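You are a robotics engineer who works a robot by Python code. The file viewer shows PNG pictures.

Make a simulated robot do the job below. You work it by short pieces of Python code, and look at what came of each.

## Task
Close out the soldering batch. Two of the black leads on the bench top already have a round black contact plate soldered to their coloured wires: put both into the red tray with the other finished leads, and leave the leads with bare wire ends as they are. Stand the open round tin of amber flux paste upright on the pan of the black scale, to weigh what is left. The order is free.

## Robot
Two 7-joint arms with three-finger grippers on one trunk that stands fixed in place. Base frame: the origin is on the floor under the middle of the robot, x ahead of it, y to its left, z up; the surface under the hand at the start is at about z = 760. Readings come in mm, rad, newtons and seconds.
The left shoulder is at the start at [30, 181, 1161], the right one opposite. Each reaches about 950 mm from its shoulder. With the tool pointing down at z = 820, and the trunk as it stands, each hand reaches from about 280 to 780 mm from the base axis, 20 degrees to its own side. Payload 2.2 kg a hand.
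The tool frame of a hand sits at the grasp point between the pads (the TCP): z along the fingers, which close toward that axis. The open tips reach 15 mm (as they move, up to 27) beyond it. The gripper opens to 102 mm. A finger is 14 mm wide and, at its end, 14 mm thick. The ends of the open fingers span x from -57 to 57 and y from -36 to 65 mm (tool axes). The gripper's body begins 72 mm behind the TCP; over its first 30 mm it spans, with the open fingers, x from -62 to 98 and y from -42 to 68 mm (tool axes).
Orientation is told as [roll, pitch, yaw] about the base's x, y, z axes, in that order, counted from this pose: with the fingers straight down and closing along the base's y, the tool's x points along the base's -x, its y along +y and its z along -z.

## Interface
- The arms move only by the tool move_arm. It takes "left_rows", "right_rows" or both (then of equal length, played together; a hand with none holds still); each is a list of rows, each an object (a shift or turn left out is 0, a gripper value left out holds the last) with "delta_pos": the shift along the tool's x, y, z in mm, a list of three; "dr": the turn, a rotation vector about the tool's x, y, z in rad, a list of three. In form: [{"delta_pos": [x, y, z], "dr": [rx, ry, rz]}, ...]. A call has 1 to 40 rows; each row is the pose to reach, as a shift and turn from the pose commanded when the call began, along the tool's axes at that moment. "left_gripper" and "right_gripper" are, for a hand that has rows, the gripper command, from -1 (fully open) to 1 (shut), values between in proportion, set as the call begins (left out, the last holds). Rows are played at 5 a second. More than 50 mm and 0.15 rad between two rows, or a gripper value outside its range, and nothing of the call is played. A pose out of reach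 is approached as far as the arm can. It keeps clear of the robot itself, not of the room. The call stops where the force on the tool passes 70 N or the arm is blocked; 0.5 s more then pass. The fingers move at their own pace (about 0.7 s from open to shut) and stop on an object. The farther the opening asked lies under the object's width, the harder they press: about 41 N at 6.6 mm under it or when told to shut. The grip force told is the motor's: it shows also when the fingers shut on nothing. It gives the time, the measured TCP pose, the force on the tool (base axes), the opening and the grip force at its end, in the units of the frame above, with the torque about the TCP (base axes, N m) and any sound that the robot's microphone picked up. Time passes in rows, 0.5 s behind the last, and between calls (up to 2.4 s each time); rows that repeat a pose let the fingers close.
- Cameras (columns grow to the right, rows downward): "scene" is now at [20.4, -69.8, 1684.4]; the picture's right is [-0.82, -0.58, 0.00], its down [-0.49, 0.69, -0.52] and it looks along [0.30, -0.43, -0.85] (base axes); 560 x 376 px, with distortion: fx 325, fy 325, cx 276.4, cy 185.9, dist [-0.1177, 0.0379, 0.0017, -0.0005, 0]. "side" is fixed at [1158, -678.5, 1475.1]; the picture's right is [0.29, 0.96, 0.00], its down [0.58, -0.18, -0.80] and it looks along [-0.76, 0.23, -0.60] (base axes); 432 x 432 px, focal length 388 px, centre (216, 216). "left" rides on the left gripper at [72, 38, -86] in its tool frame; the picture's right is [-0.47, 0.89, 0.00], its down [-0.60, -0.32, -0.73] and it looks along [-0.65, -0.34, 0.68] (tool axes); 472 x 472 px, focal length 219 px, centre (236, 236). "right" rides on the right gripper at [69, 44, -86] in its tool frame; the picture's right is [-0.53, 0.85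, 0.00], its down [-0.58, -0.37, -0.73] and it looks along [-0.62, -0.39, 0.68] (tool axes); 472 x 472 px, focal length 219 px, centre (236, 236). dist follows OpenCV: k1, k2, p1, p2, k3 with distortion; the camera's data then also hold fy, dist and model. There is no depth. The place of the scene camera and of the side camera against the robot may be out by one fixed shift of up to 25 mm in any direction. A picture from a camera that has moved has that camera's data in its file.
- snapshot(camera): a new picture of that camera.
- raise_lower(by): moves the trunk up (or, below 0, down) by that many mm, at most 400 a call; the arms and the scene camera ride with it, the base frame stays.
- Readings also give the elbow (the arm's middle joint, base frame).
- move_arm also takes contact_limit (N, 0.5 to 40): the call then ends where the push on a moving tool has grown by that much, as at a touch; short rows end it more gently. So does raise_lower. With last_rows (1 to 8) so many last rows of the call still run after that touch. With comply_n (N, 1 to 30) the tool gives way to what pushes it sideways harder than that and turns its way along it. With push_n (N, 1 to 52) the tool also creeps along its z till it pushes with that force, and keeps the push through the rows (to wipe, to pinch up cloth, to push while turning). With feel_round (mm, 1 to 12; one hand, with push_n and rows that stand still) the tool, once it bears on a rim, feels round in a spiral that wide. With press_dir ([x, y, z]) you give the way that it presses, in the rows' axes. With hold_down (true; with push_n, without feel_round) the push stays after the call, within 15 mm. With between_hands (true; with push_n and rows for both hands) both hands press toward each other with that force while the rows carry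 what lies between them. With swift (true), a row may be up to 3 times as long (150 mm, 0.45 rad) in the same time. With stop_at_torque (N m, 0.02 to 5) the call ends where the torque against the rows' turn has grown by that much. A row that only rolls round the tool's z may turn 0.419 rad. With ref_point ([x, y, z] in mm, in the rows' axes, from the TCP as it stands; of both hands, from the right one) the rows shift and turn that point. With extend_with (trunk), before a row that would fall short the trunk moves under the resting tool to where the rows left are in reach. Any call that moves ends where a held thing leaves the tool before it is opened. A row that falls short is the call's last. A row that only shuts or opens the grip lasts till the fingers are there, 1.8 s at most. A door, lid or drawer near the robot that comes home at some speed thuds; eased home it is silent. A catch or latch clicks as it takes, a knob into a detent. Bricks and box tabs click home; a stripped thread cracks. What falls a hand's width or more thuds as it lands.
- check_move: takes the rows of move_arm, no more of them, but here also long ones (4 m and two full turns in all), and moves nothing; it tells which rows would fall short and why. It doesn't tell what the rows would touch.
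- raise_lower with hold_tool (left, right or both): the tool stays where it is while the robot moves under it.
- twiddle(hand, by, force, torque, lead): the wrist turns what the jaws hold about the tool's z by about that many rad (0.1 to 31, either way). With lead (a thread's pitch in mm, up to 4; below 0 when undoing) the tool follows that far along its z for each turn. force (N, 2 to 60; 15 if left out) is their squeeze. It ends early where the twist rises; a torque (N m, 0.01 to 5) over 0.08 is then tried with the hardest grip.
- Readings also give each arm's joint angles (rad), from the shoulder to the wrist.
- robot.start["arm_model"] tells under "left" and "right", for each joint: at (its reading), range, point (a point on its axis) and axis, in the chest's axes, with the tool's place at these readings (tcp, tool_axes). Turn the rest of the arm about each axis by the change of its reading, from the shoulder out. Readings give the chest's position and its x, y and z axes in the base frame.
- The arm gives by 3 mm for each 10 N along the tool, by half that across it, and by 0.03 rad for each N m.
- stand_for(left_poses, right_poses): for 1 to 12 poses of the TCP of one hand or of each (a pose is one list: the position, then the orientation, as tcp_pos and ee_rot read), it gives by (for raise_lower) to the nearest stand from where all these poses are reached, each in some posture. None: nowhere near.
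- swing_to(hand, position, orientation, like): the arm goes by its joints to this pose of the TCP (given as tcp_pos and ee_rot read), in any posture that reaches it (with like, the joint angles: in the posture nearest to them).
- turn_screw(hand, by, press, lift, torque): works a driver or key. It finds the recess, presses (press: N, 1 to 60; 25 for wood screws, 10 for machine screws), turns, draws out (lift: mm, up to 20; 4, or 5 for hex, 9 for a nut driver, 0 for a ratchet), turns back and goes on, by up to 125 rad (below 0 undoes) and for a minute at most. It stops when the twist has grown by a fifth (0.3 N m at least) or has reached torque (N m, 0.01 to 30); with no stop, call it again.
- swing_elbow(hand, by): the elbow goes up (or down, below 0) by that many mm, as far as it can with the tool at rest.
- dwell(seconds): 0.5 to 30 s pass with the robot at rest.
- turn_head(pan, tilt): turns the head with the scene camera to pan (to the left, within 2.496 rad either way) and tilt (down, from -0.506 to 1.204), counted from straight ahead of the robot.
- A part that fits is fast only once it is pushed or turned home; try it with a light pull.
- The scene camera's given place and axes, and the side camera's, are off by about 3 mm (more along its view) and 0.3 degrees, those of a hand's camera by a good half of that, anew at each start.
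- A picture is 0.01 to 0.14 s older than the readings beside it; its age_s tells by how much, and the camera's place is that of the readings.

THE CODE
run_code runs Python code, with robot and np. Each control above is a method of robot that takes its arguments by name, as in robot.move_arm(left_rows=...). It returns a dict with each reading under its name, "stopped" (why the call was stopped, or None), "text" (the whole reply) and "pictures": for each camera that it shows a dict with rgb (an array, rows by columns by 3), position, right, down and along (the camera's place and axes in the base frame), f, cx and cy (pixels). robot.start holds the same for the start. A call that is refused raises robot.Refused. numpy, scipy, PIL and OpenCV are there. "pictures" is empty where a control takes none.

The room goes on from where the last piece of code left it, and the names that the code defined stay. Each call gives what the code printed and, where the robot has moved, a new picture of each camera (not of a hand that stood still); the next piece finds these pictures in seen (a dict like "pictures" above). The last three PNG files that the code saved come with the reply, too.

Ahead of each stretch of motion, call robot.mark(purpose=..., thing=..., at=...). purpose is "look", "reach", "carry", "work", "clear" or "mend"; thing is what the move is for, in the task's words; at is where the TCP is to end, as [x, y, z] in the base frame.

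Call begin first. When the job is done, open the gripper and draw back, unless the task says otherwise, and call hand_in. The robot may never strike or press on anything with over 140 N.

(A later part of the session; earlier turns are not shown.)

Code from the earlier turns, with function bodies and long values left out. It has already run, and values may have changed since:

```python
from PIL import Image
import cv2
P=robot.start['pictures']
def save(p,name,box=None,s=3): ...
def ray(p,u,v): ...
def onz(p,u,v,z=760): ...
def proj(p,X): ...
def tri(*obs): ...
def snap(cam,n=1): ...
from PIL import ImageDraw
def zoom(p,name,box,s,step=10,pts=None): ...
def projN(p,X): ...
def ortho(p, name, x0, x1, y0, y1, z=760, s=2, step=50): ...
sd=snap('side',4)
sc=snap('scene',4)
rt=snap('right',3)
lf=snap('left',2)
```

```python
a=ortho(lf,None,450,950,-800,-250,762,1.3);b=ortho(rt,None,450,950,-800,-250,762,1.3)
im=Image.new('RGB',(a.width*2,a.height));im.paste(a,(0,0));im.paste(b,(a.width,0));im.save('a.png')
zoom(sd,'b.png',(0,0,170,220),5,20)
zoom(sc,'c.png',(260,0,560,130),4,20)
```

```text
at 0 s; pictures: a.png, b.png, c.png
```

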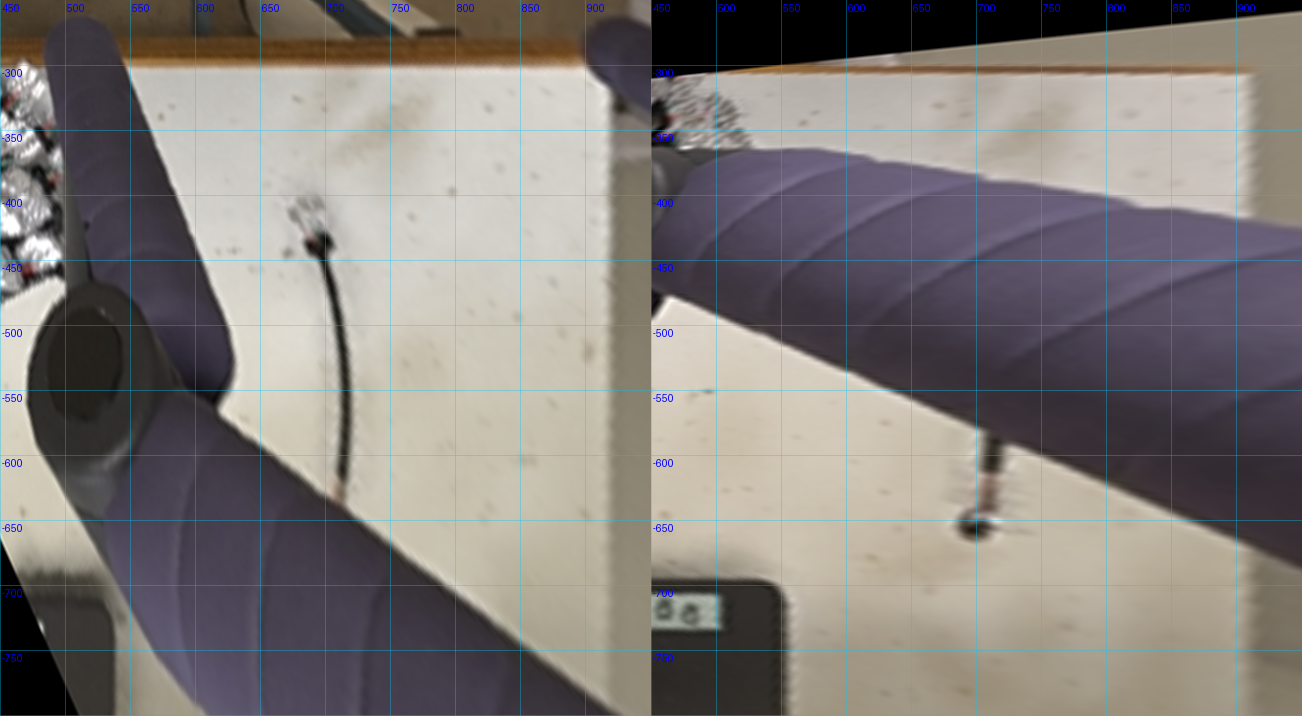

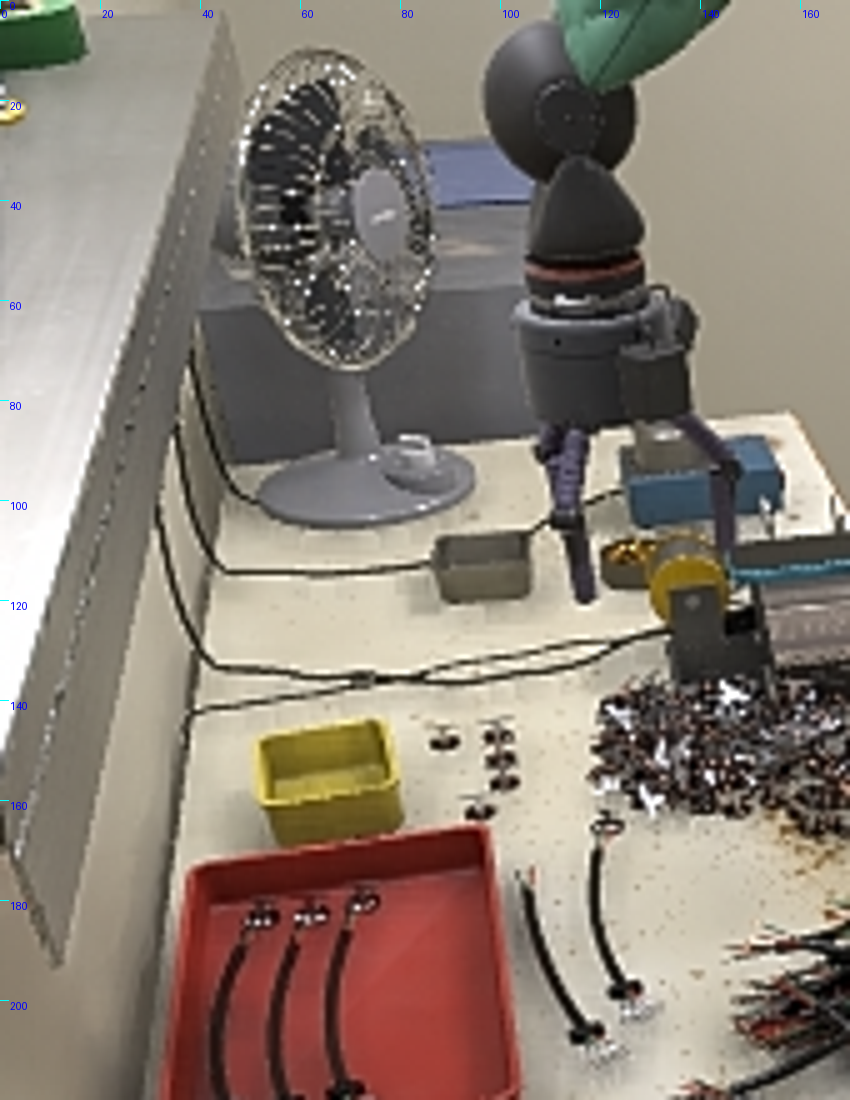

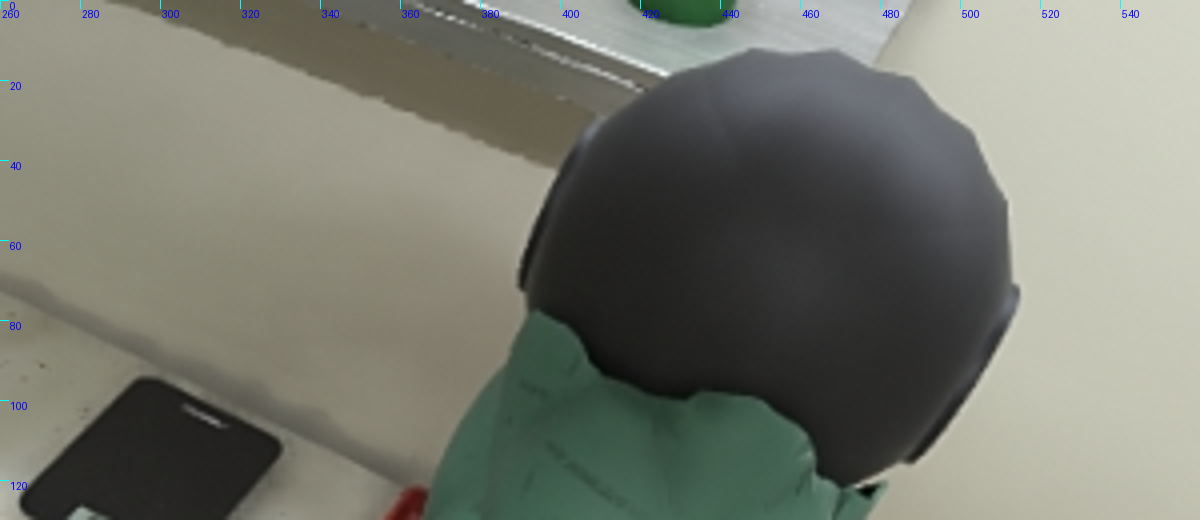

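```python
from scipy.optimize import least_squares
from scipy.spatial.transform import Rotation as Rot
def uv(p,x,y,z=762): return proj(p,[x,y,z])
def o2(px,py,x0=-300,y1=-250,s=1.1): return x0+px/s,y1-py/s
L={
'plateA':[(sd,*o2(1090,447)),(sc,*o2(1110,466)),(rt,*o2(1098,445))],
'gromA':[(sd,*o2(1076,200)),(sc,*o2(1102,222)),(lf,*o2(318,245,450,-250,1.3))],
'gromB':[(sd,*o2(413,445)),(rt,*o2(448,445))],
'gromC':[(sd,*o2(459,477)),(rt,*o2(493,476))],
'plateB':[(sd,*o2(173,432)),(sc,*o2(199,448))],
'disp':[(sd,*o2(784,515)),(sc,*o2(835,543)),(rt,*o2(848,518))],
'btn':[(sd,*o2(721,515)),(sc,*o2(774,545)),(rt,*o2(788,519))],
'corner':[(sd,*o2(1336,53)),(sc,*o2(1352,73)),(rt,*o2(1333,63))],
'spot':[(sd,*o2(1057,209)),(sc,*o2(1075,231)),(lf,*o2(287,251,450,-250,1.3))],
'spot2':[(sd,*o2(860,331)),(rt,*o2(872,333))],
'tip':[(sd,*o2(550,418)),(sc,*o2(580,438)),(rt,*o2(581,421))],
'p1':[(sd,*o2(116,530)),(sc,*o2(144,543))],
'tp1':[(sd,*o2(236,623)),(rt,*o2(278,619))],
'tg1':[(sd,*o2(479,636)),(rt,*o2(520,633))],
'tray_fl':[(sd,*o2(137,527)),(rt,*o2(236,536))],
'tray_fr':[(sd,*o2(520,527)),(rt,*o2(624,536)),(sc,*o2(603,562))],
'tray_br':[(sd,*o2(520,753)),(rt,*o2(625,767)),(sc,*o2(603,790))],
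'tray_bl':[(sd,*o2(135,753)),(rt,*o2(235,767))],
'sc_fl':[(sd,*o2(690,488)),(rt,*o2(743,491)),(sc,*o2(737,514))],
'sc_fr':[(sd,*o2(884,488)),(rt,*o2(940,491)),(sc,*o2(929,514))],
'sc_bl':[(sd,*o2(690,739)),(rt,*o2(744,737)),(sc,*o2(737,762))],
}
names=list(L)
def res(v):
    out=[]
    for i,n in enumerate(names):
        X=v[12+3*i:15+3*i]
        for p,x,y in L[n]:
            q=dict(p)
            if p is sd: q['position']=p['position']+v[:3]; R=Rot.from_rotvec(v[6:9]/1000)
            elif p is sc: q['position']=p['position']+v[3:6]; R=Rot.from_rotvec(v[9:12]/1000)
            else: R=Rot.identity()
            for k in('right','down','along'): q[k]=R.apply(p[k])
            out+=list((proj(q,X)-uv(p,x,y))/0.6)
    out+=list(v[:6]/15)+list(v[6:12]/4)
    for n in('corner','spot','spot2'): out.append((v[14+3*names.index(n)]-760)/3)
    return out
v0=np.r_[np.zeros(12),np.concatenate([[L[n][0][1],L[n][0][2],765] for n in names])]
s=least_squares(res,v0);v=s.x
print(v[:12],np.abs(s.fun).max())
for i,n in enumerate(names): print(n,v[12+3*i:15+3*i].round(1))
CAL=v[:12].copy()
def fix(p,cam):
    q=dict(p);k=0 if cam=='side' else 1
    q['position']=p['position']+CAL[3*k:3*k+3];R=Rot.from_rotvec(CAL[6+3*k:9+3*k]/1000)
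    for a in('right','down','along'): q[a]=R.apply(p[a])
    return q
sdf,scf=fix(sd,'side'),fix(sc,'scene')
def xline(a,b):
    (o1,d1),(o2_,d2)=ray(*a),ray(*b)
    t=np.linalg.solve(np.array([d1[1:],-d2[1:]]).T,(o2_-o1)[1:]);return o1+t[0]*d1,o2_+t[1]*d2
print('shelf top',xline((sdf,0,152),(scf,376,0)),xline((sdf,44,3),(scf,427,19)))
print('shelf bot',xline((sdf,12,193),(scf,399,41)))
print('shelf mid',xline((sdf,3,168),(scf,411,29)))
ortho(sdf,'a.png',-250,250,-700,-250,760,2)
```

```text
[ -0.868   1.689 -19.065   4.624   5.568 -14.466   0.25   -1.727   0.979
   1.09    0.934   1.624] 1.2709779571866988
plateA [ 703.  -655.6  760.2]
gromA [ 693.2 -437.4  763.7]
gromB [ 107.3 -654.5  761.9]
gromC [ 148.1 -682.7  762.1]
plateB [-112.6 -643.5  757.7]
disp [ 449.8 -714.7  776.7]
btn [ 396.1 -715.   777.7]
corner [ 920.2 -305.2  759.2]
spot [ 672.6 -445.2  759.7]
spot2 [ 497.9 -552.7  758.8]
tip [ 228.2 -632.   762.2]
p1 [-162.1 -729.9  757.4]
tp1 [ -47.2 -811.9  762.9]
tg1 [ 170.6 -822.5  765.7]
tray_fl [ -81.1 -723.7  790.3]
tray_fr [ 242.6 -723.4  790.9]
tray_br [ 242.8 -915.5  791.9]
tray_bl [ -81.7 -915.6  791.4]
sc_fl [ 364.  -692.2  772.5]
sc_fr [ 533.8 -691.5  774.2]
sc_bl [ 364.5 -909.9  772.8]
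shelf top (array([ 834.18 , -762.069, 1306.51 ]), array([ 253.912, -762.069, 1306.51 ])) (array([  71.493, -760.461, 1306.933]), array([ 135.535, -760.461, 1306.933]))
shelf bot (array([ 754.518, -786.306, 1220.173]), array([ 182.264, -786.306, 1220.173]))
shelf mid (array([ 776.48 , -779.892, 1262.581]), array([ 163.776, -779.892, 1262.581]))
at 0 s; pictures: a.png
```

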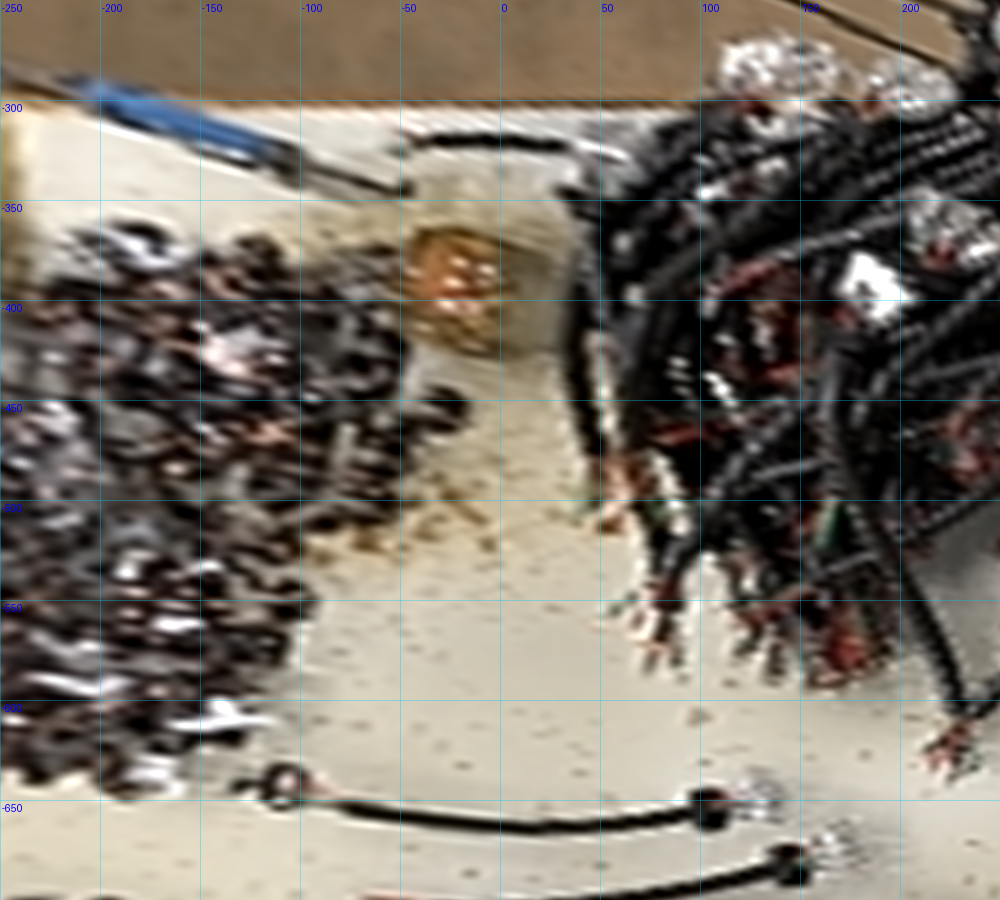

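```python
R0=np.diag([-1.,1,-1])
def Rof(e): return Rot.from_euler('xyz',e).as_matrix()@R0
def eof(R): return Rot.from_matrix(R@R0).as_euler('xyz')
def Rtilt(yaw,tilt=0,az=0):
    # fingers lean toward azimuth az (deg)
    a=np.radians(az);ax=np.array([np.sin(a),-np.cos(a),0])
    return Rot.from_rotvec(ax*np.radians(tilt)).as_matrix()@Rof([0,0,np.radians(yaw)])
print(Rtilt(0,20,0)[:,2])
def sf(p,R):
    try:
        r=robot.stand_for(right_poses=[list(map(float,p))+list(map(float,eof(R)))])
        return r['text']
    except Exception as e: return str(e)
print('tin',sf([0,-398,785],Rtilt(0)))
for p in([449,-810,805],[445,-795,805],[435,-785,805],[425,-775,805]):
    for t in(0,6,12,18):
        print(p,t,sf(p,Rtilt(0,t,-56)))
for p in([712,-540,785],[708,-510,785]):
    for t in(0,10,15,20,25):
        print(p,t,sf(p,Rtilt(90,t,-28)))
```

```text
[ 0.342  0.    -0.94 ]
tin by: 0.0
[449, -810, 805] 0 by: None
[449, -810, 805] 6 by: None
[449, -810, 805] 12 by: None
[449, -810, 805] 18 by: -100.0
[445, -795, 805] 0 by: None
[445, -795, 805] 6 by: None
[445, -795, 805] 12 by: None
[445, -795, 805] 18 by: -100.0
[435, -785, 805] 0 by: None
[435, -785, 805] 6 by: None
[435, -785, 805] 12 by: -100.0
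[435, -785, 805] 18 by: -100.0
[425, -775, 805] 0 by: None
[425, -775, 805] 6 by: None
[425, -775, 805] 12 by: -100.0
[425, -775, 805] 18 by: -100.0
[712, -540, 785] 0 by: None
[712, -540, 785] 10 by: None
[712, -540, 785] 15 by: None
[712, -540, 785] 20 by: None
[712, -540, 785] 25 by: -100.0
[708, -510, 785] 0 by: None
[708, -510, 785] 10 by: None
[708, -510, 785] 15 by: None
[708, -510, 785] 20 by: -100.0
[708, -510, 785] 25 by: -100.0
at 0 s; pictures: scene, side
```

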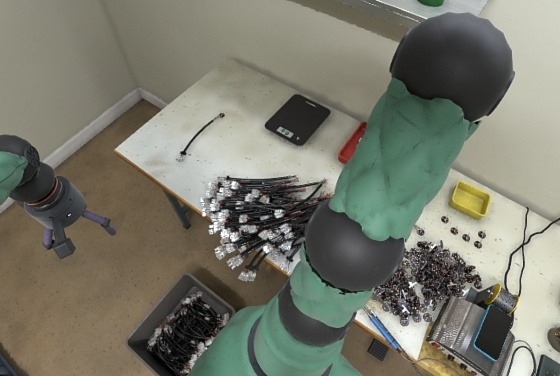

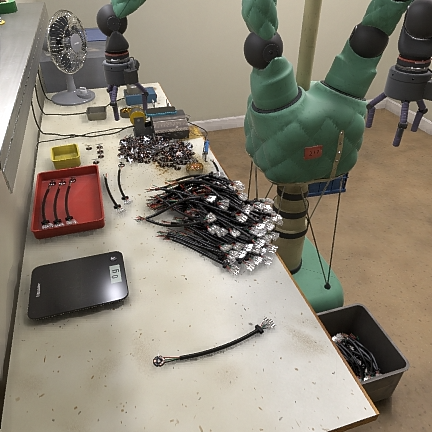

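```python
AM=robot.start['arm_model']['right']
def fk(q,chest=(2.4,-2,1159.1),pts=False):
    T=np.eye(4);Ps=[]
    for i in range(7):
        a=np.array(AM['axis'][i]);a/=np.linalg.norm(a);p=np.array(AM['point'][i])
        Ps.append(T[:3,:3]@p+T[:3,3]+chest)
        R=Rot.from_rotvec(a*(q[i]-AM['at'][i])).as_matrix();M=np.eye(4);M[:3,:3]=R;M[:3,3]=p-R@p;T=T@M
    p=T[:3,:3]@np.array(AM['tcp'])+T[:3,3]+chest;R=T[:3,:3]@np.array(AM['tool_axes']).T
    return (p,R,Ps) if pts else (p,R)
q0=np.array(robot.start['right_joint angles'])
best=max((np.linalg.norm(fk([q0[0],q0[1],a,b,0,0,0],pts=True)[2][5]-fk(q0,pts=True)[2][1]),a,b) for a in np.arange(-.45,.5,.05) for b in np.arange(.035,1.2,.05))
print(best)
def bis(f,lo,hi,n=8):
    for i in range(n):
        m=(lo+hi)/2
        if f(m): lo=m
        else: hi=m
    return lo
S=np.array([30,-181.])
for az in(-56,-28):
  d=np.array([np.cos(np.radians(az)),np.sin(np.radians(az))])
  for t in (0,10):
    r=bis(lambda r:'None' not in sf([*(S+d*r),805],Rtilt(0,t,az)),600,800)
    print(az,t,r,S+d*r,sf([*(S+d*r),805],Rtilt(0,t,az)))
cur={'p':np.array(robot.start['right_tcp_pos']),'R':Rof(robot.start['right_ee_rot'])}
def row(p,R,base=None):
    b=base or cur
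    return {'delta_pos':[float(x) for x in b['R'].T@(np.array(p)-b['p'])],'dr':[float(x) for x in Rot.from_matrix(b['R'].T@R).as_rotvec()]}
for p in ([425,-775,930],[435,-785,930],[445,-800,930]):
    r=robot.check_move(right_rows=[row(p,Rtilt(0))]);print(r['text'])
print(r.keys())
```

```text
(np.float64(725.8674808400141), np.float64(-0.20000000000000007), np.float64(0.3350000000000001))
-56 0 689.0625 [ 415.319 -752.259] by: -100.0
-56 10 728.125 [ 437.162 -784.643] by: -100.0
-28 0 689.0625 [ 638.406 -504.495] by: -100.0
-28 10 728.125 [ 672.896 -522.834] by: -100.0
every row is in reach
every row is in reach
right hand would fall short: row 1 (row 1: the arm is stretched; short by 21.0 mm and 0.0 rad; no clear posture reaches the last pose from here; it does with the tool turned by [-0.524, 0.0, 0.0] rad about the base axes; with extend_with the robot looks for a place from which the rows are in reach)
dict_keys(['stopped', 'text', 'right hand would fall short', 'pictures'])
at 0 s; pictures: scene, side
```

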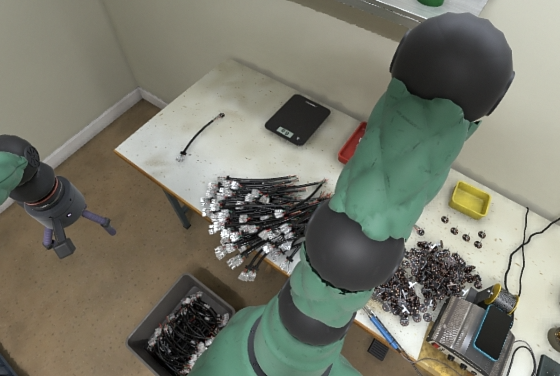

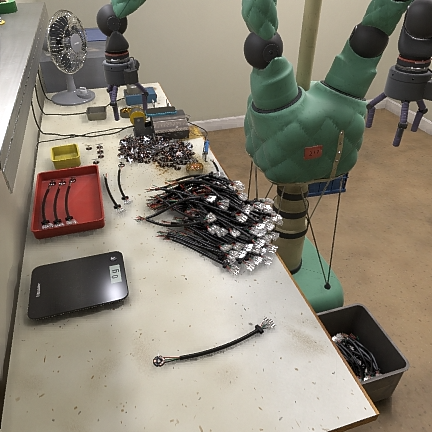

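```python
from scipy.spatial.transform import Slerp
from scipy.ndimage import gaussian_filter1d
cur={'p':np.array(robot.start['right_tcp_pos']),'R':Rof([0,0,0])}
def g(w): return float(np.clip(1-2*w/102,-1,1))
def path(wps,step=36,rstep=0.11,blend=25,minrows=3):
    ps=[cur['p']]+[np.array(w[0],float) for w in wps];Rs=[cur['R']]+[w[1] for w in wps]
    d=[max(np.linalg.norm(ps[i+1]-ps[i]),Rot.from_matrix(Rs[i].T@Rs[i+1]).magnitude()*step/rstep,1e-3) for i in range(len(wps))]
    s=np.r_[0,np.cumsum(d)];N=int(max(s[-1],20))+1;ss=np.linspace(0,s[-1],N)
    Pp=np.stack([np.interp(ss,s,[p[k] for p in ps]) for k in range(3)],1)
    Q=Slerp(s,Rot.from_matrix(Rs))(ss).as_quat()
    for i in range(1,N):
        if Q[i]@Q[i-1]<0: Q[i]*=-1
    X=np.c_[Pp,Q]
    if len(wps)>1 and blend:
        k=min(N-1,int(blend*3));Xe=np.r_[2*X[0]-X[k:0:-1],X,2*X[-1]-X[-2:-k-2:-1]]
        X=gaussian_filter1d(Xe,blend/2,axis=0)[k:k+N]
    n=max(minrows,int(np.ceil(s[-1]/step))+2)
    w=np.minimum(np.minimum(np.arange(1,n+1),np.arange(n,0,-1))/3,1);t=np.cumsum(w)/w.sum()*(N-1)
    out=[]
    for ti in t:
        x=np.array([np.interp(ti,np.arange(N),X[:,k]) for k in range(7)]);out.append((x[:3],Rot.from_quat(x[3:]).as_matrix()))
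    out[-1]=(ps[-1],Rs[-1]);return out
def show(r):
    print({k:r.get(k) for k in('stopped','clock','right_tcp_pos','right_ee_rot','right_force','right_ft_torque','right_gripper_width','right_finger_force','right_joint angles','right_elbow','chest position')})
    for k in r:
        if 'sound' in k or 'heard' in k: print(k,r[k])
def check(wps,**k): print(robot.check_move(right_rows=[row(*x) for x in path(wps,**k)])['text'])
def go(wps,grip=None,step=36,rstep=.11,blend=25,minrows=3,**kw):
    global last
    pp=path(wps,step,rstep,blend,minrows);a=dict(right_rows=[row(*x) for x in pp],**kw)
    if grip is not None: a['right_gripper']=grip
    r=robot.move_arm(**a);last=r
    if r['stopped']: cur['p']=np.array(r['right_tcp_pos']);cur['R']=Rof(r['right_ee_rot']);print(r['text'])
    else: cur['p'],cur['R']=pp[-1]
    show(r);return r
def grip(v,n=1):
    global last
    r=robot.move_arm(right_rows=[{'delta_pos':[0,0,0],'dr':[0,0,0]}]*n,right_gripper=v);last=r;show(r);return r
robot.mark(purpose='reach',thing='black lead with contact plate beside the red tray',at=[18,-666,786])
r=go([([18,-666,835],Rtilt(0))],grip=g(42))
print(r['text'])
h1=snap('right',2)
zoom(h1,'a.png',(0,0,472,472),2.5,20)
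ortho(h1,'b.png',-150,270,-920,-560,762,2.5,20)
```

```text
{'stopped': None, 'clock': 2.9, 'right_tcp_pos': [17.1, -664.7, 836.0], 'right_ee_rot': [-0.005, -0.001, -0.001], 'right_force': [-0.8, -0.9, 0.8], 'right_ft_torque': [-0.01, 0.03, 0.01], 'right_gripper_width': 39.7, 'right_finger_force': 0.0, 'right_joint angles': [1.604, 0.297, 0.452, 1.597, 0.035, 0.443, -1.635], 'right_elbow': [24.1, -479.5, 1360.7], 'chest position': [2.3, -2.5, 1159.1]}
clock: 2.9
left_tcp_pos: [493.0, -49.6, 1086.6]
left_ee_rot: [0.002, 0.002, 0.0]
left_force: [0.2, 0.4, 0.5]
left_ft_torque: [0.0, 0.01, 0.01]
left_gripper_width: 100.2
left_finger_force: 0.1
left_joint angles: [-0.527, 0.492, 0.304, 1.499, -0.347, 1.054, 0.731]
left_elbow: [247.0, 155.1, 1457.2]
right_tcp_pos: [17.1, -664.7, 836.0]
right_ee_rot: [-0.005, -0.001, -0.001]
right_force: [-0.8, -0.9, 0.8]
right_ft_torque: [-0.01, 0.03, 0.01]
right_gripper_width: 39.7
right_finger_force: 0.0
right_joint angles: [1.604, 0.297, 0.452, 1.597, 0.035, 0.443, -1.635]
right_elbow: [24.1, -479.5, 1360.7]
right joints allow a turn about the tool's z of: [4.538, -1.396]
trunk travel left (down, up): [-245.0, 295.0]
chest position: [2.3, -2.5, 1159.1]
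chest axes: [[1.0, 0.0, -0.0018], [0.0, 1.0, 0.0023], [0.0018, -0.0023, 1.0]]
head pan, tilt: [-0.953, 1.016]
at 3 s; pictures: scene, right, side, a.png, b.png
```

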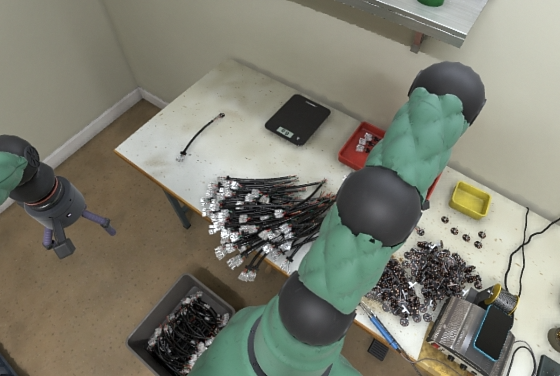

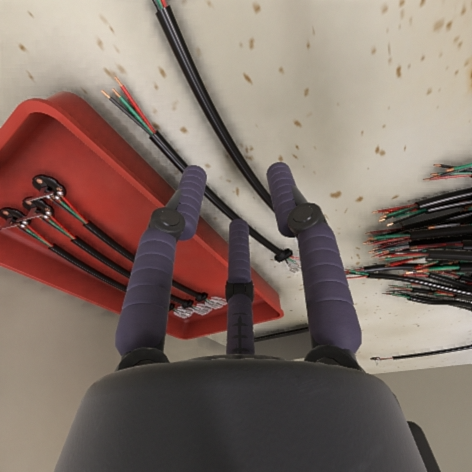

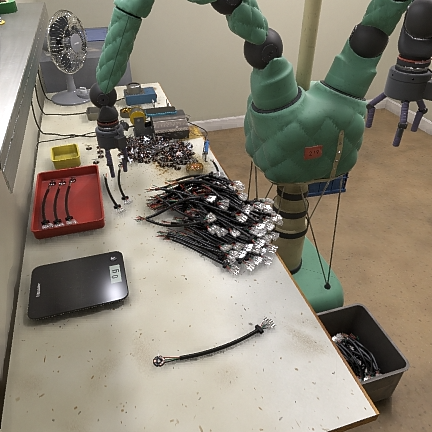

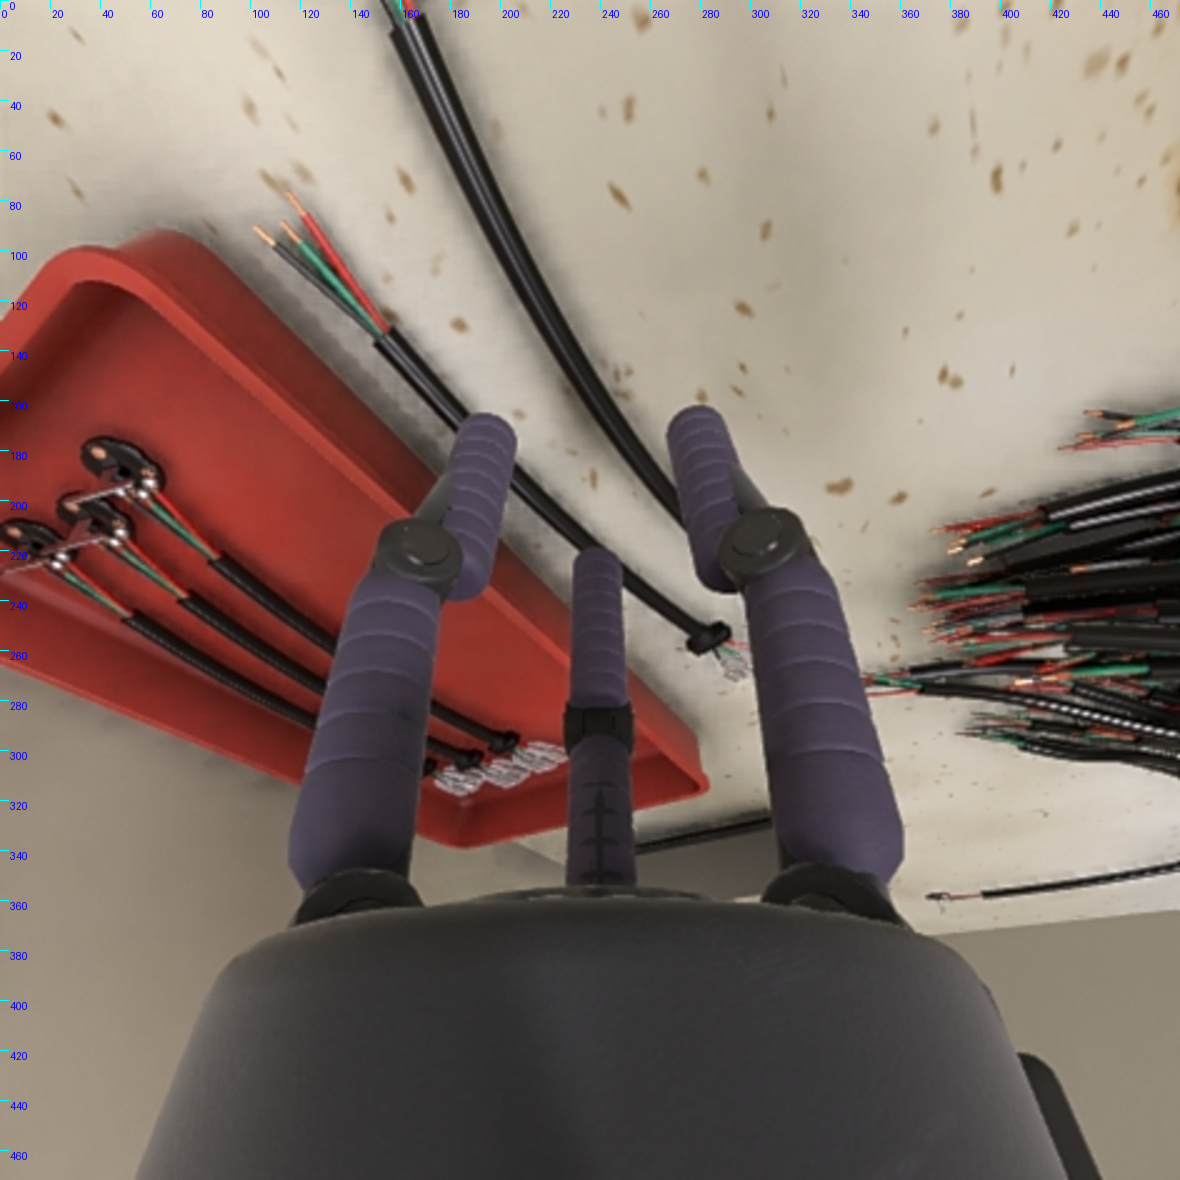

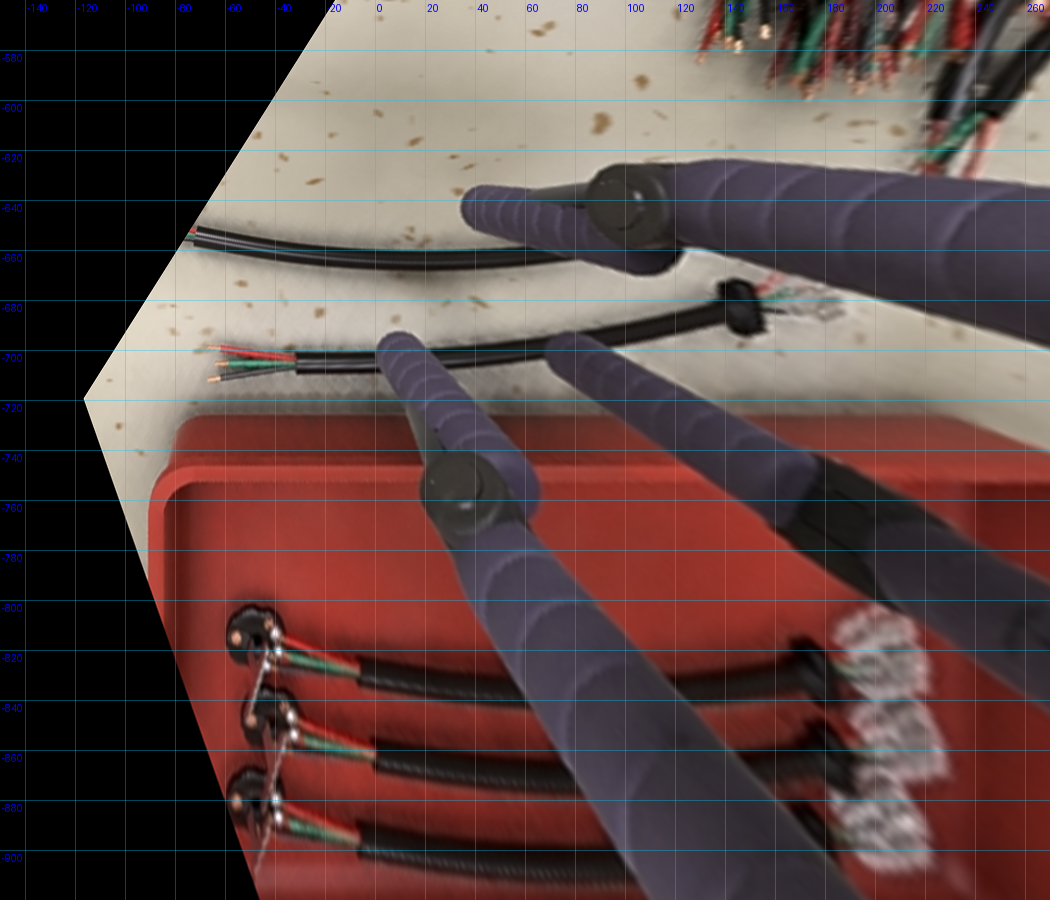

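```python
def patch(p,x0,x1,y0,y1,z,s=1):
    X,Y=np.meshgrid(np.arange(x0,x1,1/s),np.arange(y1,y0,-1/s));u,v=projN(p,np.stack([X,Y,np.full_like(X,z)],-1))
    return cv2.remap(np.asarray(p['rgb']).astype(np.float32),(u-.5).astype(np.float32),(v-.5).astype(np.float32),cv2.INTER_LINEAR)
def hp(a): a=a[...,2];return cv2.GaussianBlur(a,(0,0),2)-cv2.GaussianBlur(a,(0,0),10)
def match(p1,p2,x,y,z=760,w=22,m=8):
    a=hp(patch(p1,x-w,x+w,y-w,y+w,z,2));b=hp(patch(p2,x-w-m,x+w+m,y-w-m,y+w+m,z,2))
    c=cv2.matchTemplate(b,a,cv2.TM_CCOEFF_NORMED);_,mx,_,l=cv2.minMaxLoc(c)
    dx,dy=(l[0]-2*m)/2,-(l[1]-2*m)/2
    return round(mx,2),(dx,dy),tri((p1,*proj(p1,[x,y,z])),(p2,*proj(p2,[x+dx,y+dy,z])))
for x,y in((80,-595),(30,-590),(0,-620),(60,-575)): print(match(h1,rt,x,y))
print('cable end B',tri((h1,410/2.5,28/2.5),(rt,381/2.5,46/2.5)))
print('cable end C',tri((h1,384/2.5,336/2.5),(rt,375/2.5,206/2.5)))
print('grom C',tri((h1,708/2.5,637/2.5),(rt,585/2.5,433/2.5)))
print('tray plate',tri((h1,99/2.5,454/2.5),(rt,213/2.5,281/2.5)))
print('tray corner',tri((h1,709/2.5,788/2.5),(rt,599/2.5,560/2.5)),tri((h1,464/2.5,848/2.5),(rt,435/2.5,638/2.5)))
for u,v in((545,333),(600,412),(640,468)): print(onz(h1,u/2.5,v/2.5,763))
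tp=np.array(last['right_tcp_pos']);Rt=Rof(last['right_ee_rot'])
pts=[]
for a in(90,-30,210):
    c=26.85*np.array([np.cos(np.radians(a)),np.sin(np.radians(a)),0])
    for zz in(20,27):
      for b in range(0,360,30): pts.append(tp+Rt@(c+[7*np.cos(np.radians(b)),7*np.sin(np.radians(b)),zz]))
zoom(h1,'a.png',(150,130,330,290),6,20,pts)
```

```text
(0.97, (2.0, 1.0), (array([  83.2, -594.3,  756.2]), [0.0, 0.0]))
(0.53, (1.5, 1.5), (array([  32.4, -588.9,  755.2]), [0.2, 0.2]))
(0.95, (1.0, 1.0), (array([   1.5, -619.8,  755.4]), [0.2, 0.2]))
(0.97, (2.0, 1.5), (array([  63.2, -573.6,  755.5]), [0.1, 0.1]))
cable end B (array([ -72.4, -656.2,  751.2]), [0.2, 0.2])
cable end C (array([ -31. , -704. ,  762.5]), [0.9, 0.9])
grom C (array([ 146.5, -682.6,  760.6]), [0.4, 0.4])
tray plate (array([ -55.5, -809.5,  766.8]), [0.1, 0.1])
tray corner (array([ 235. , -725.2,  791.7]), [0.1, 0.1]) (array([ 239.3, -911.8,  791.2]), [0.3, 0.3])
[  -8.258 -665.717  763.   ]
[  20.384 -665.254  763.   ]
[  45.206 -664.564  763.   ]
at 3 s; pictures: a.png
```

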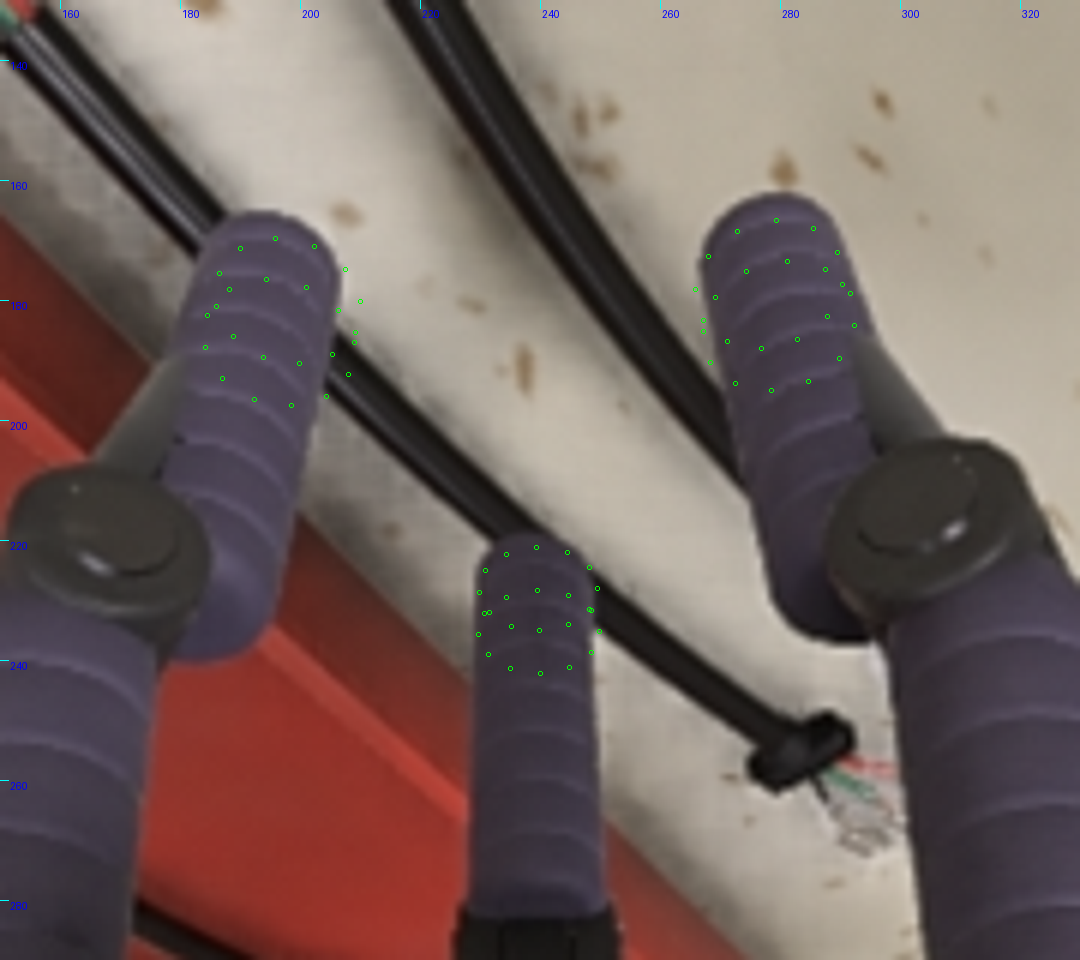

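```python
def rows_go(pp,gripv=None,**kw):
    global last
    a=dict(right_rows=[row(*x) for x in pp],**kw)
    if gripv is not None: a['right_gripper']=gripv
    r=robot.move_arm(**a);last=r
    if r['stopped']: cur['p']=np.array(r['right_tcp_pos']);cur['R']=Rof(r['right_ee_rot'])
    else: cur['p'],cur['R']=np.array(pp[-1][0],float),pp[-1][1]
    show(r);return r
r=rows_go([([18.5,-669,z],Rtilt(0)) for z in(815,794,791,789,787.5,786,784.5,783,781.5)],contact_limit=3)
print(r['text'])
h2=snap('right',2);zoom(h2,'a.png',(120,80,360,320),4,20)
```

```text
{'stopped': "stopped in row 8 (right hand): the force on the tool changed by as much as was asked; the commanded pose now lies on the row's line, as far along as the tool got", 'clock': 6.3, 'right_tcp_pos': [16.7, -668.6, 787.1], 'right_ee_rot': [0.0, 0.0, 0.001], 'right_force': [-1.0, 0.1, 0.9], 'right_ft_torque': [-0.01, 0.0, 0.01], 'right_gripper_width': 39.7, 'right_finger_force': 0.0, 'right_joint angles': [1.602, 0.408, 0.469, 1.52, 0.033, 0.391, -1.632], 'right_elbow': [18.8, -499.0, 1323.3], 'chest position': [1.5, -3.8, 1160.0]}
clock: 6.3
left_tcp_pos: [493.2, -50.0, 1086.5]
left_ee_rot: [0.002, 0.002, 0.0]
left_force: [0.2, 0.7, 0.1]
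left_ft_torque: [-0.04, 0.01, 0.0]
left_gripper_width: 100.2
left_finger_force: 0.0
left_joint angles: [-0.527, 0.494, 0.304, 1.497, -0.347, 1.056, 0.731]
left_elbow: [247.0, 155.1, 1457.2]
right_tcp_pos: [16.7, -668.6, 787.1]
right_ee_rot: [0.0, 0.0, 0.001]
right_force: [-1.0, 0.1, 0.9]
right_ft_torque: [-0.01, 0.0, 0.01]
right_gripper_width: 39.7
right_finger_force: 0.0
right_joint angles: [1.602, 0.408, 0.469, 1.52, 0.033, 0.391, -1.632]
right_elbow: [18.8, -499.0, 1323.3]
right joints allow a turn about the tool's z of: [4.538, -1.396]
trunk travel left (down, up): [-245.0, 295.0]
chest position: [1.5, -3.8, 1160.0]
chest axes: [[1.0, 0.0001, -0.0018], [-0.0001, 1.0, 0.0024], [0.0018, -0.0024, 1.0]]
head pan, tilt: [-0.953, 1.016]
stopped in row 8 (right hand): the force on the tool changed by as much as was asked; the commanded pose now lies on the row's line, as far along as the tool got
at 6 s; pictures: scene, right, side, a.png
```

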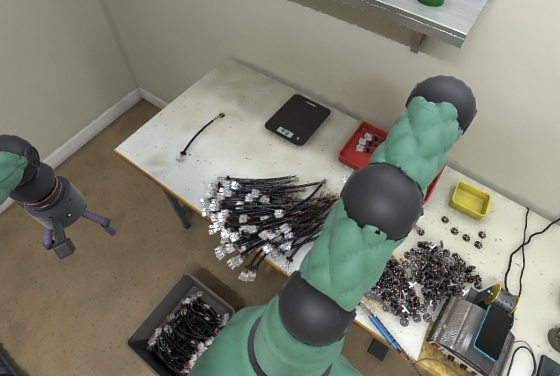

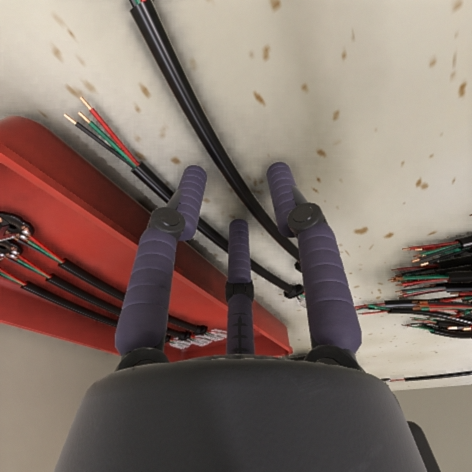

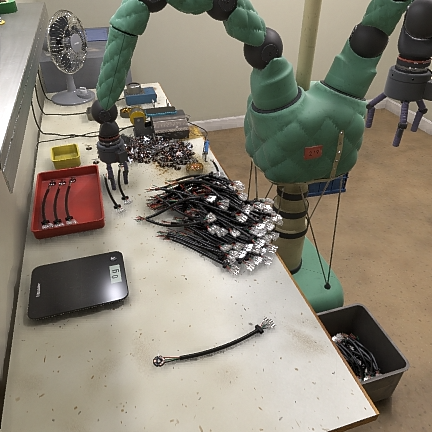

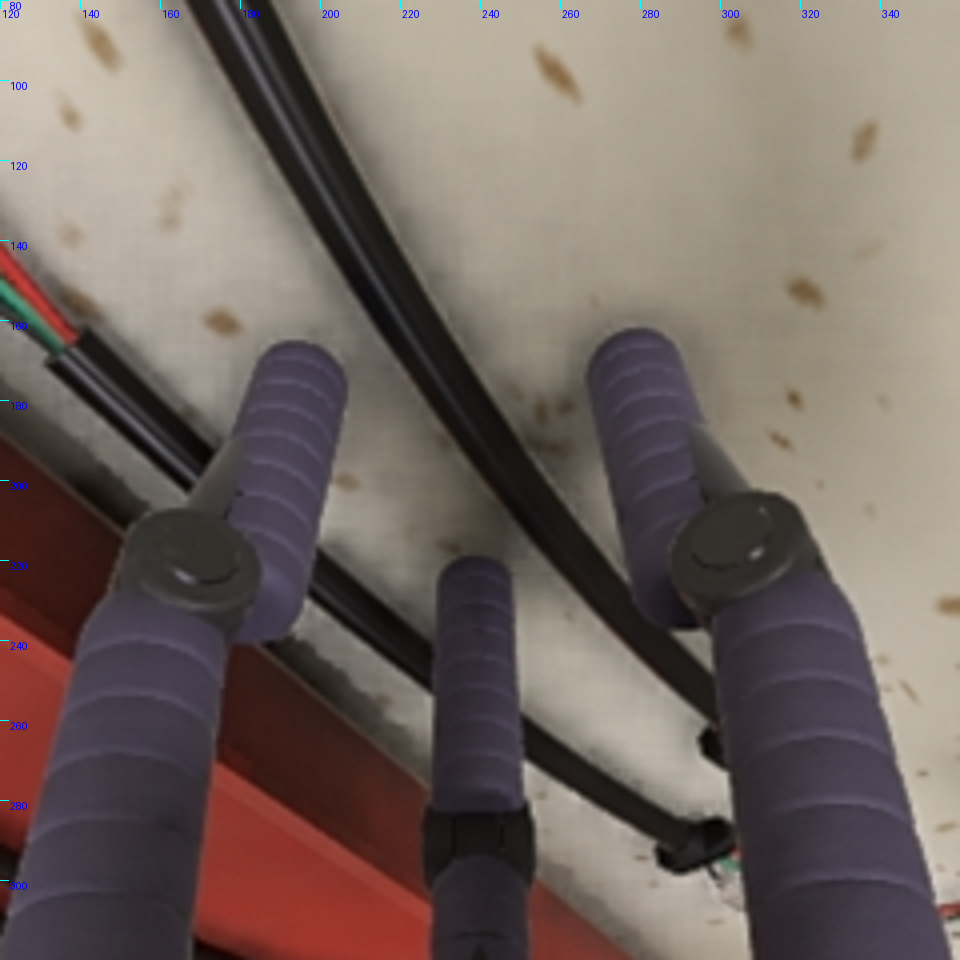

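```python
r=grip(1.0)
h3=snap('right',2);zoom(h3,'a.png',(120,80,360,320),4,20)
```

```text
{'stopped': None, 'clock': 7.5, 'right_tcp_pos': [16.3, -668.8, 786.9], 'right_ee_rot': [0.002, 0.002, 0.001], 'right_force': [0.2, 0.3, -0.6], 'right_ft_torque': [0.02, -0.02, 0.02], 'right_gripper_width': 11.6, 'right_finger_force': 40.9, 'right_joint angles': [1.6, 0.41, 0.469, 1.518, 0.028, 0.393, -1.623], 'right_elbow': [23.6, -499.3, 1322.0], 'chest position': [1.4, -3.8, 1160.0]}
at 8 s; pictures: scene, right, side, a.png
```

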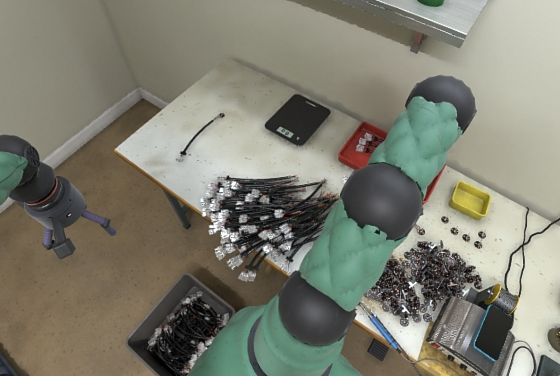

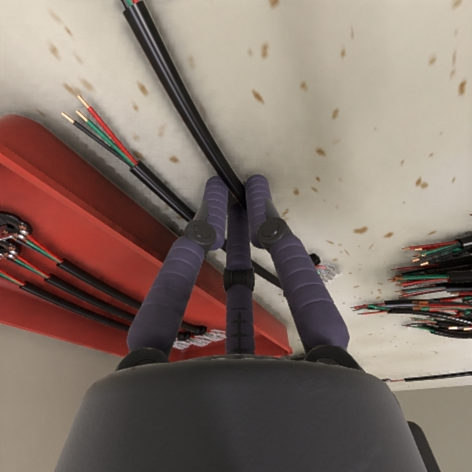

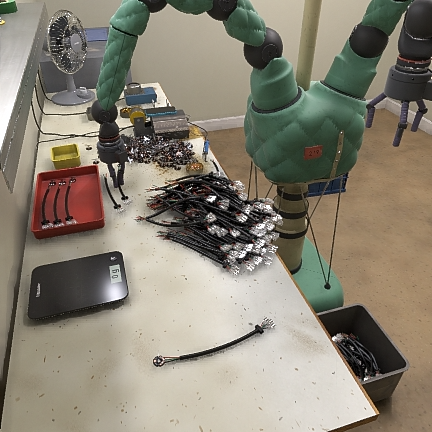

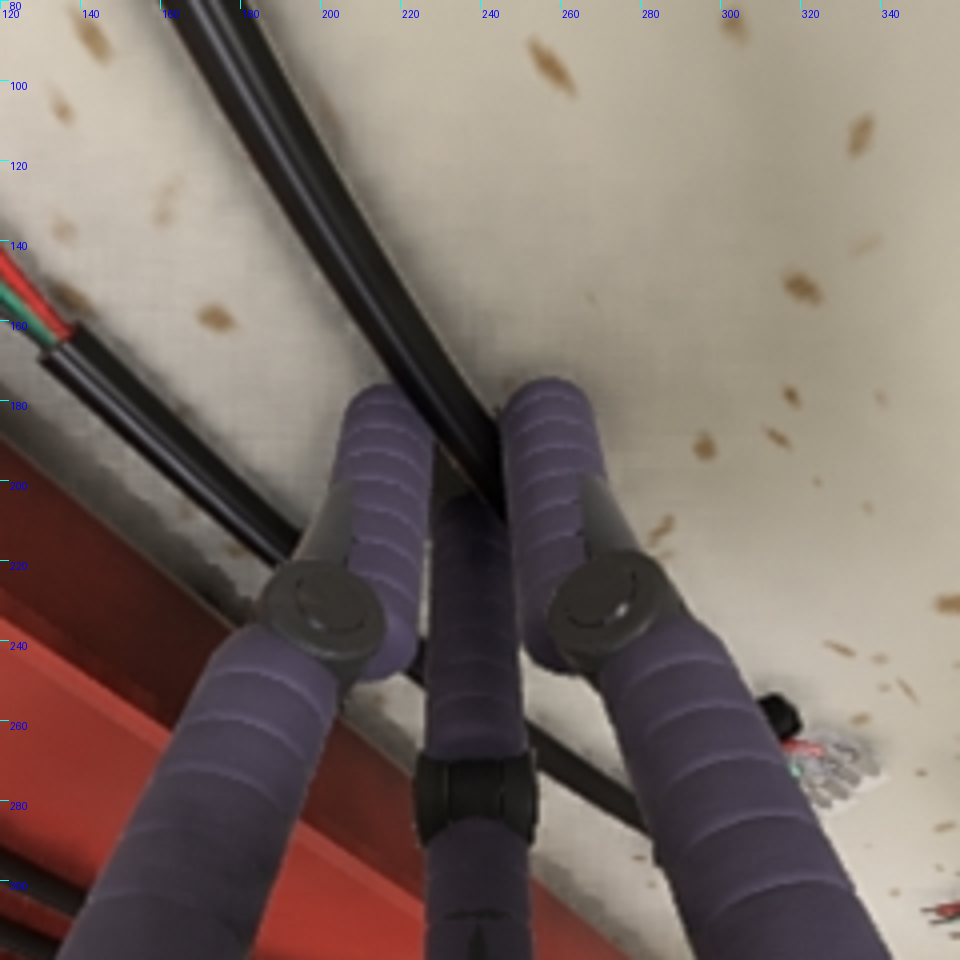

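```python
robot.mark(purpose='carry',thing='black lead with contact plate, into the red tray',at=[84,-803,793])
r=go([([17,-669,835],Rtilt(0)),([30,-692,865],Rtilt(0))],step=28)
h4=snap('right',2);s4=fix(snap('side',3),'side')
zoom(h4,'a.png',(0,0,472,472),2.5,20);zoom(s4,'b.png',(20,110,180,250),6,20)
```

```text
{'stopped': None, 'clock': 9.3, 'right_tcp_pos': [29.2, -692.0, 865.7], 'right_ee_rot': [0.002, 0.002, 0.001], 'right_force': [-0.8, -0.3, 0.0], 'right_ft_torque': [0.06, -0.03, 0.0], 'right_gripper_width': 11.6, 'right_finger_force': 40.5, 'right_joint angles': [1.574, 0.297, 0.403, 1.538, 0.003, 0.555, -1.578], 'right_elbow': [30.6, -473.6, 1368.0], 'chest position': [1.5, -3.7, 1160.0]}
at 10 s; pictures: scene, right, side, a.png, b.png
```

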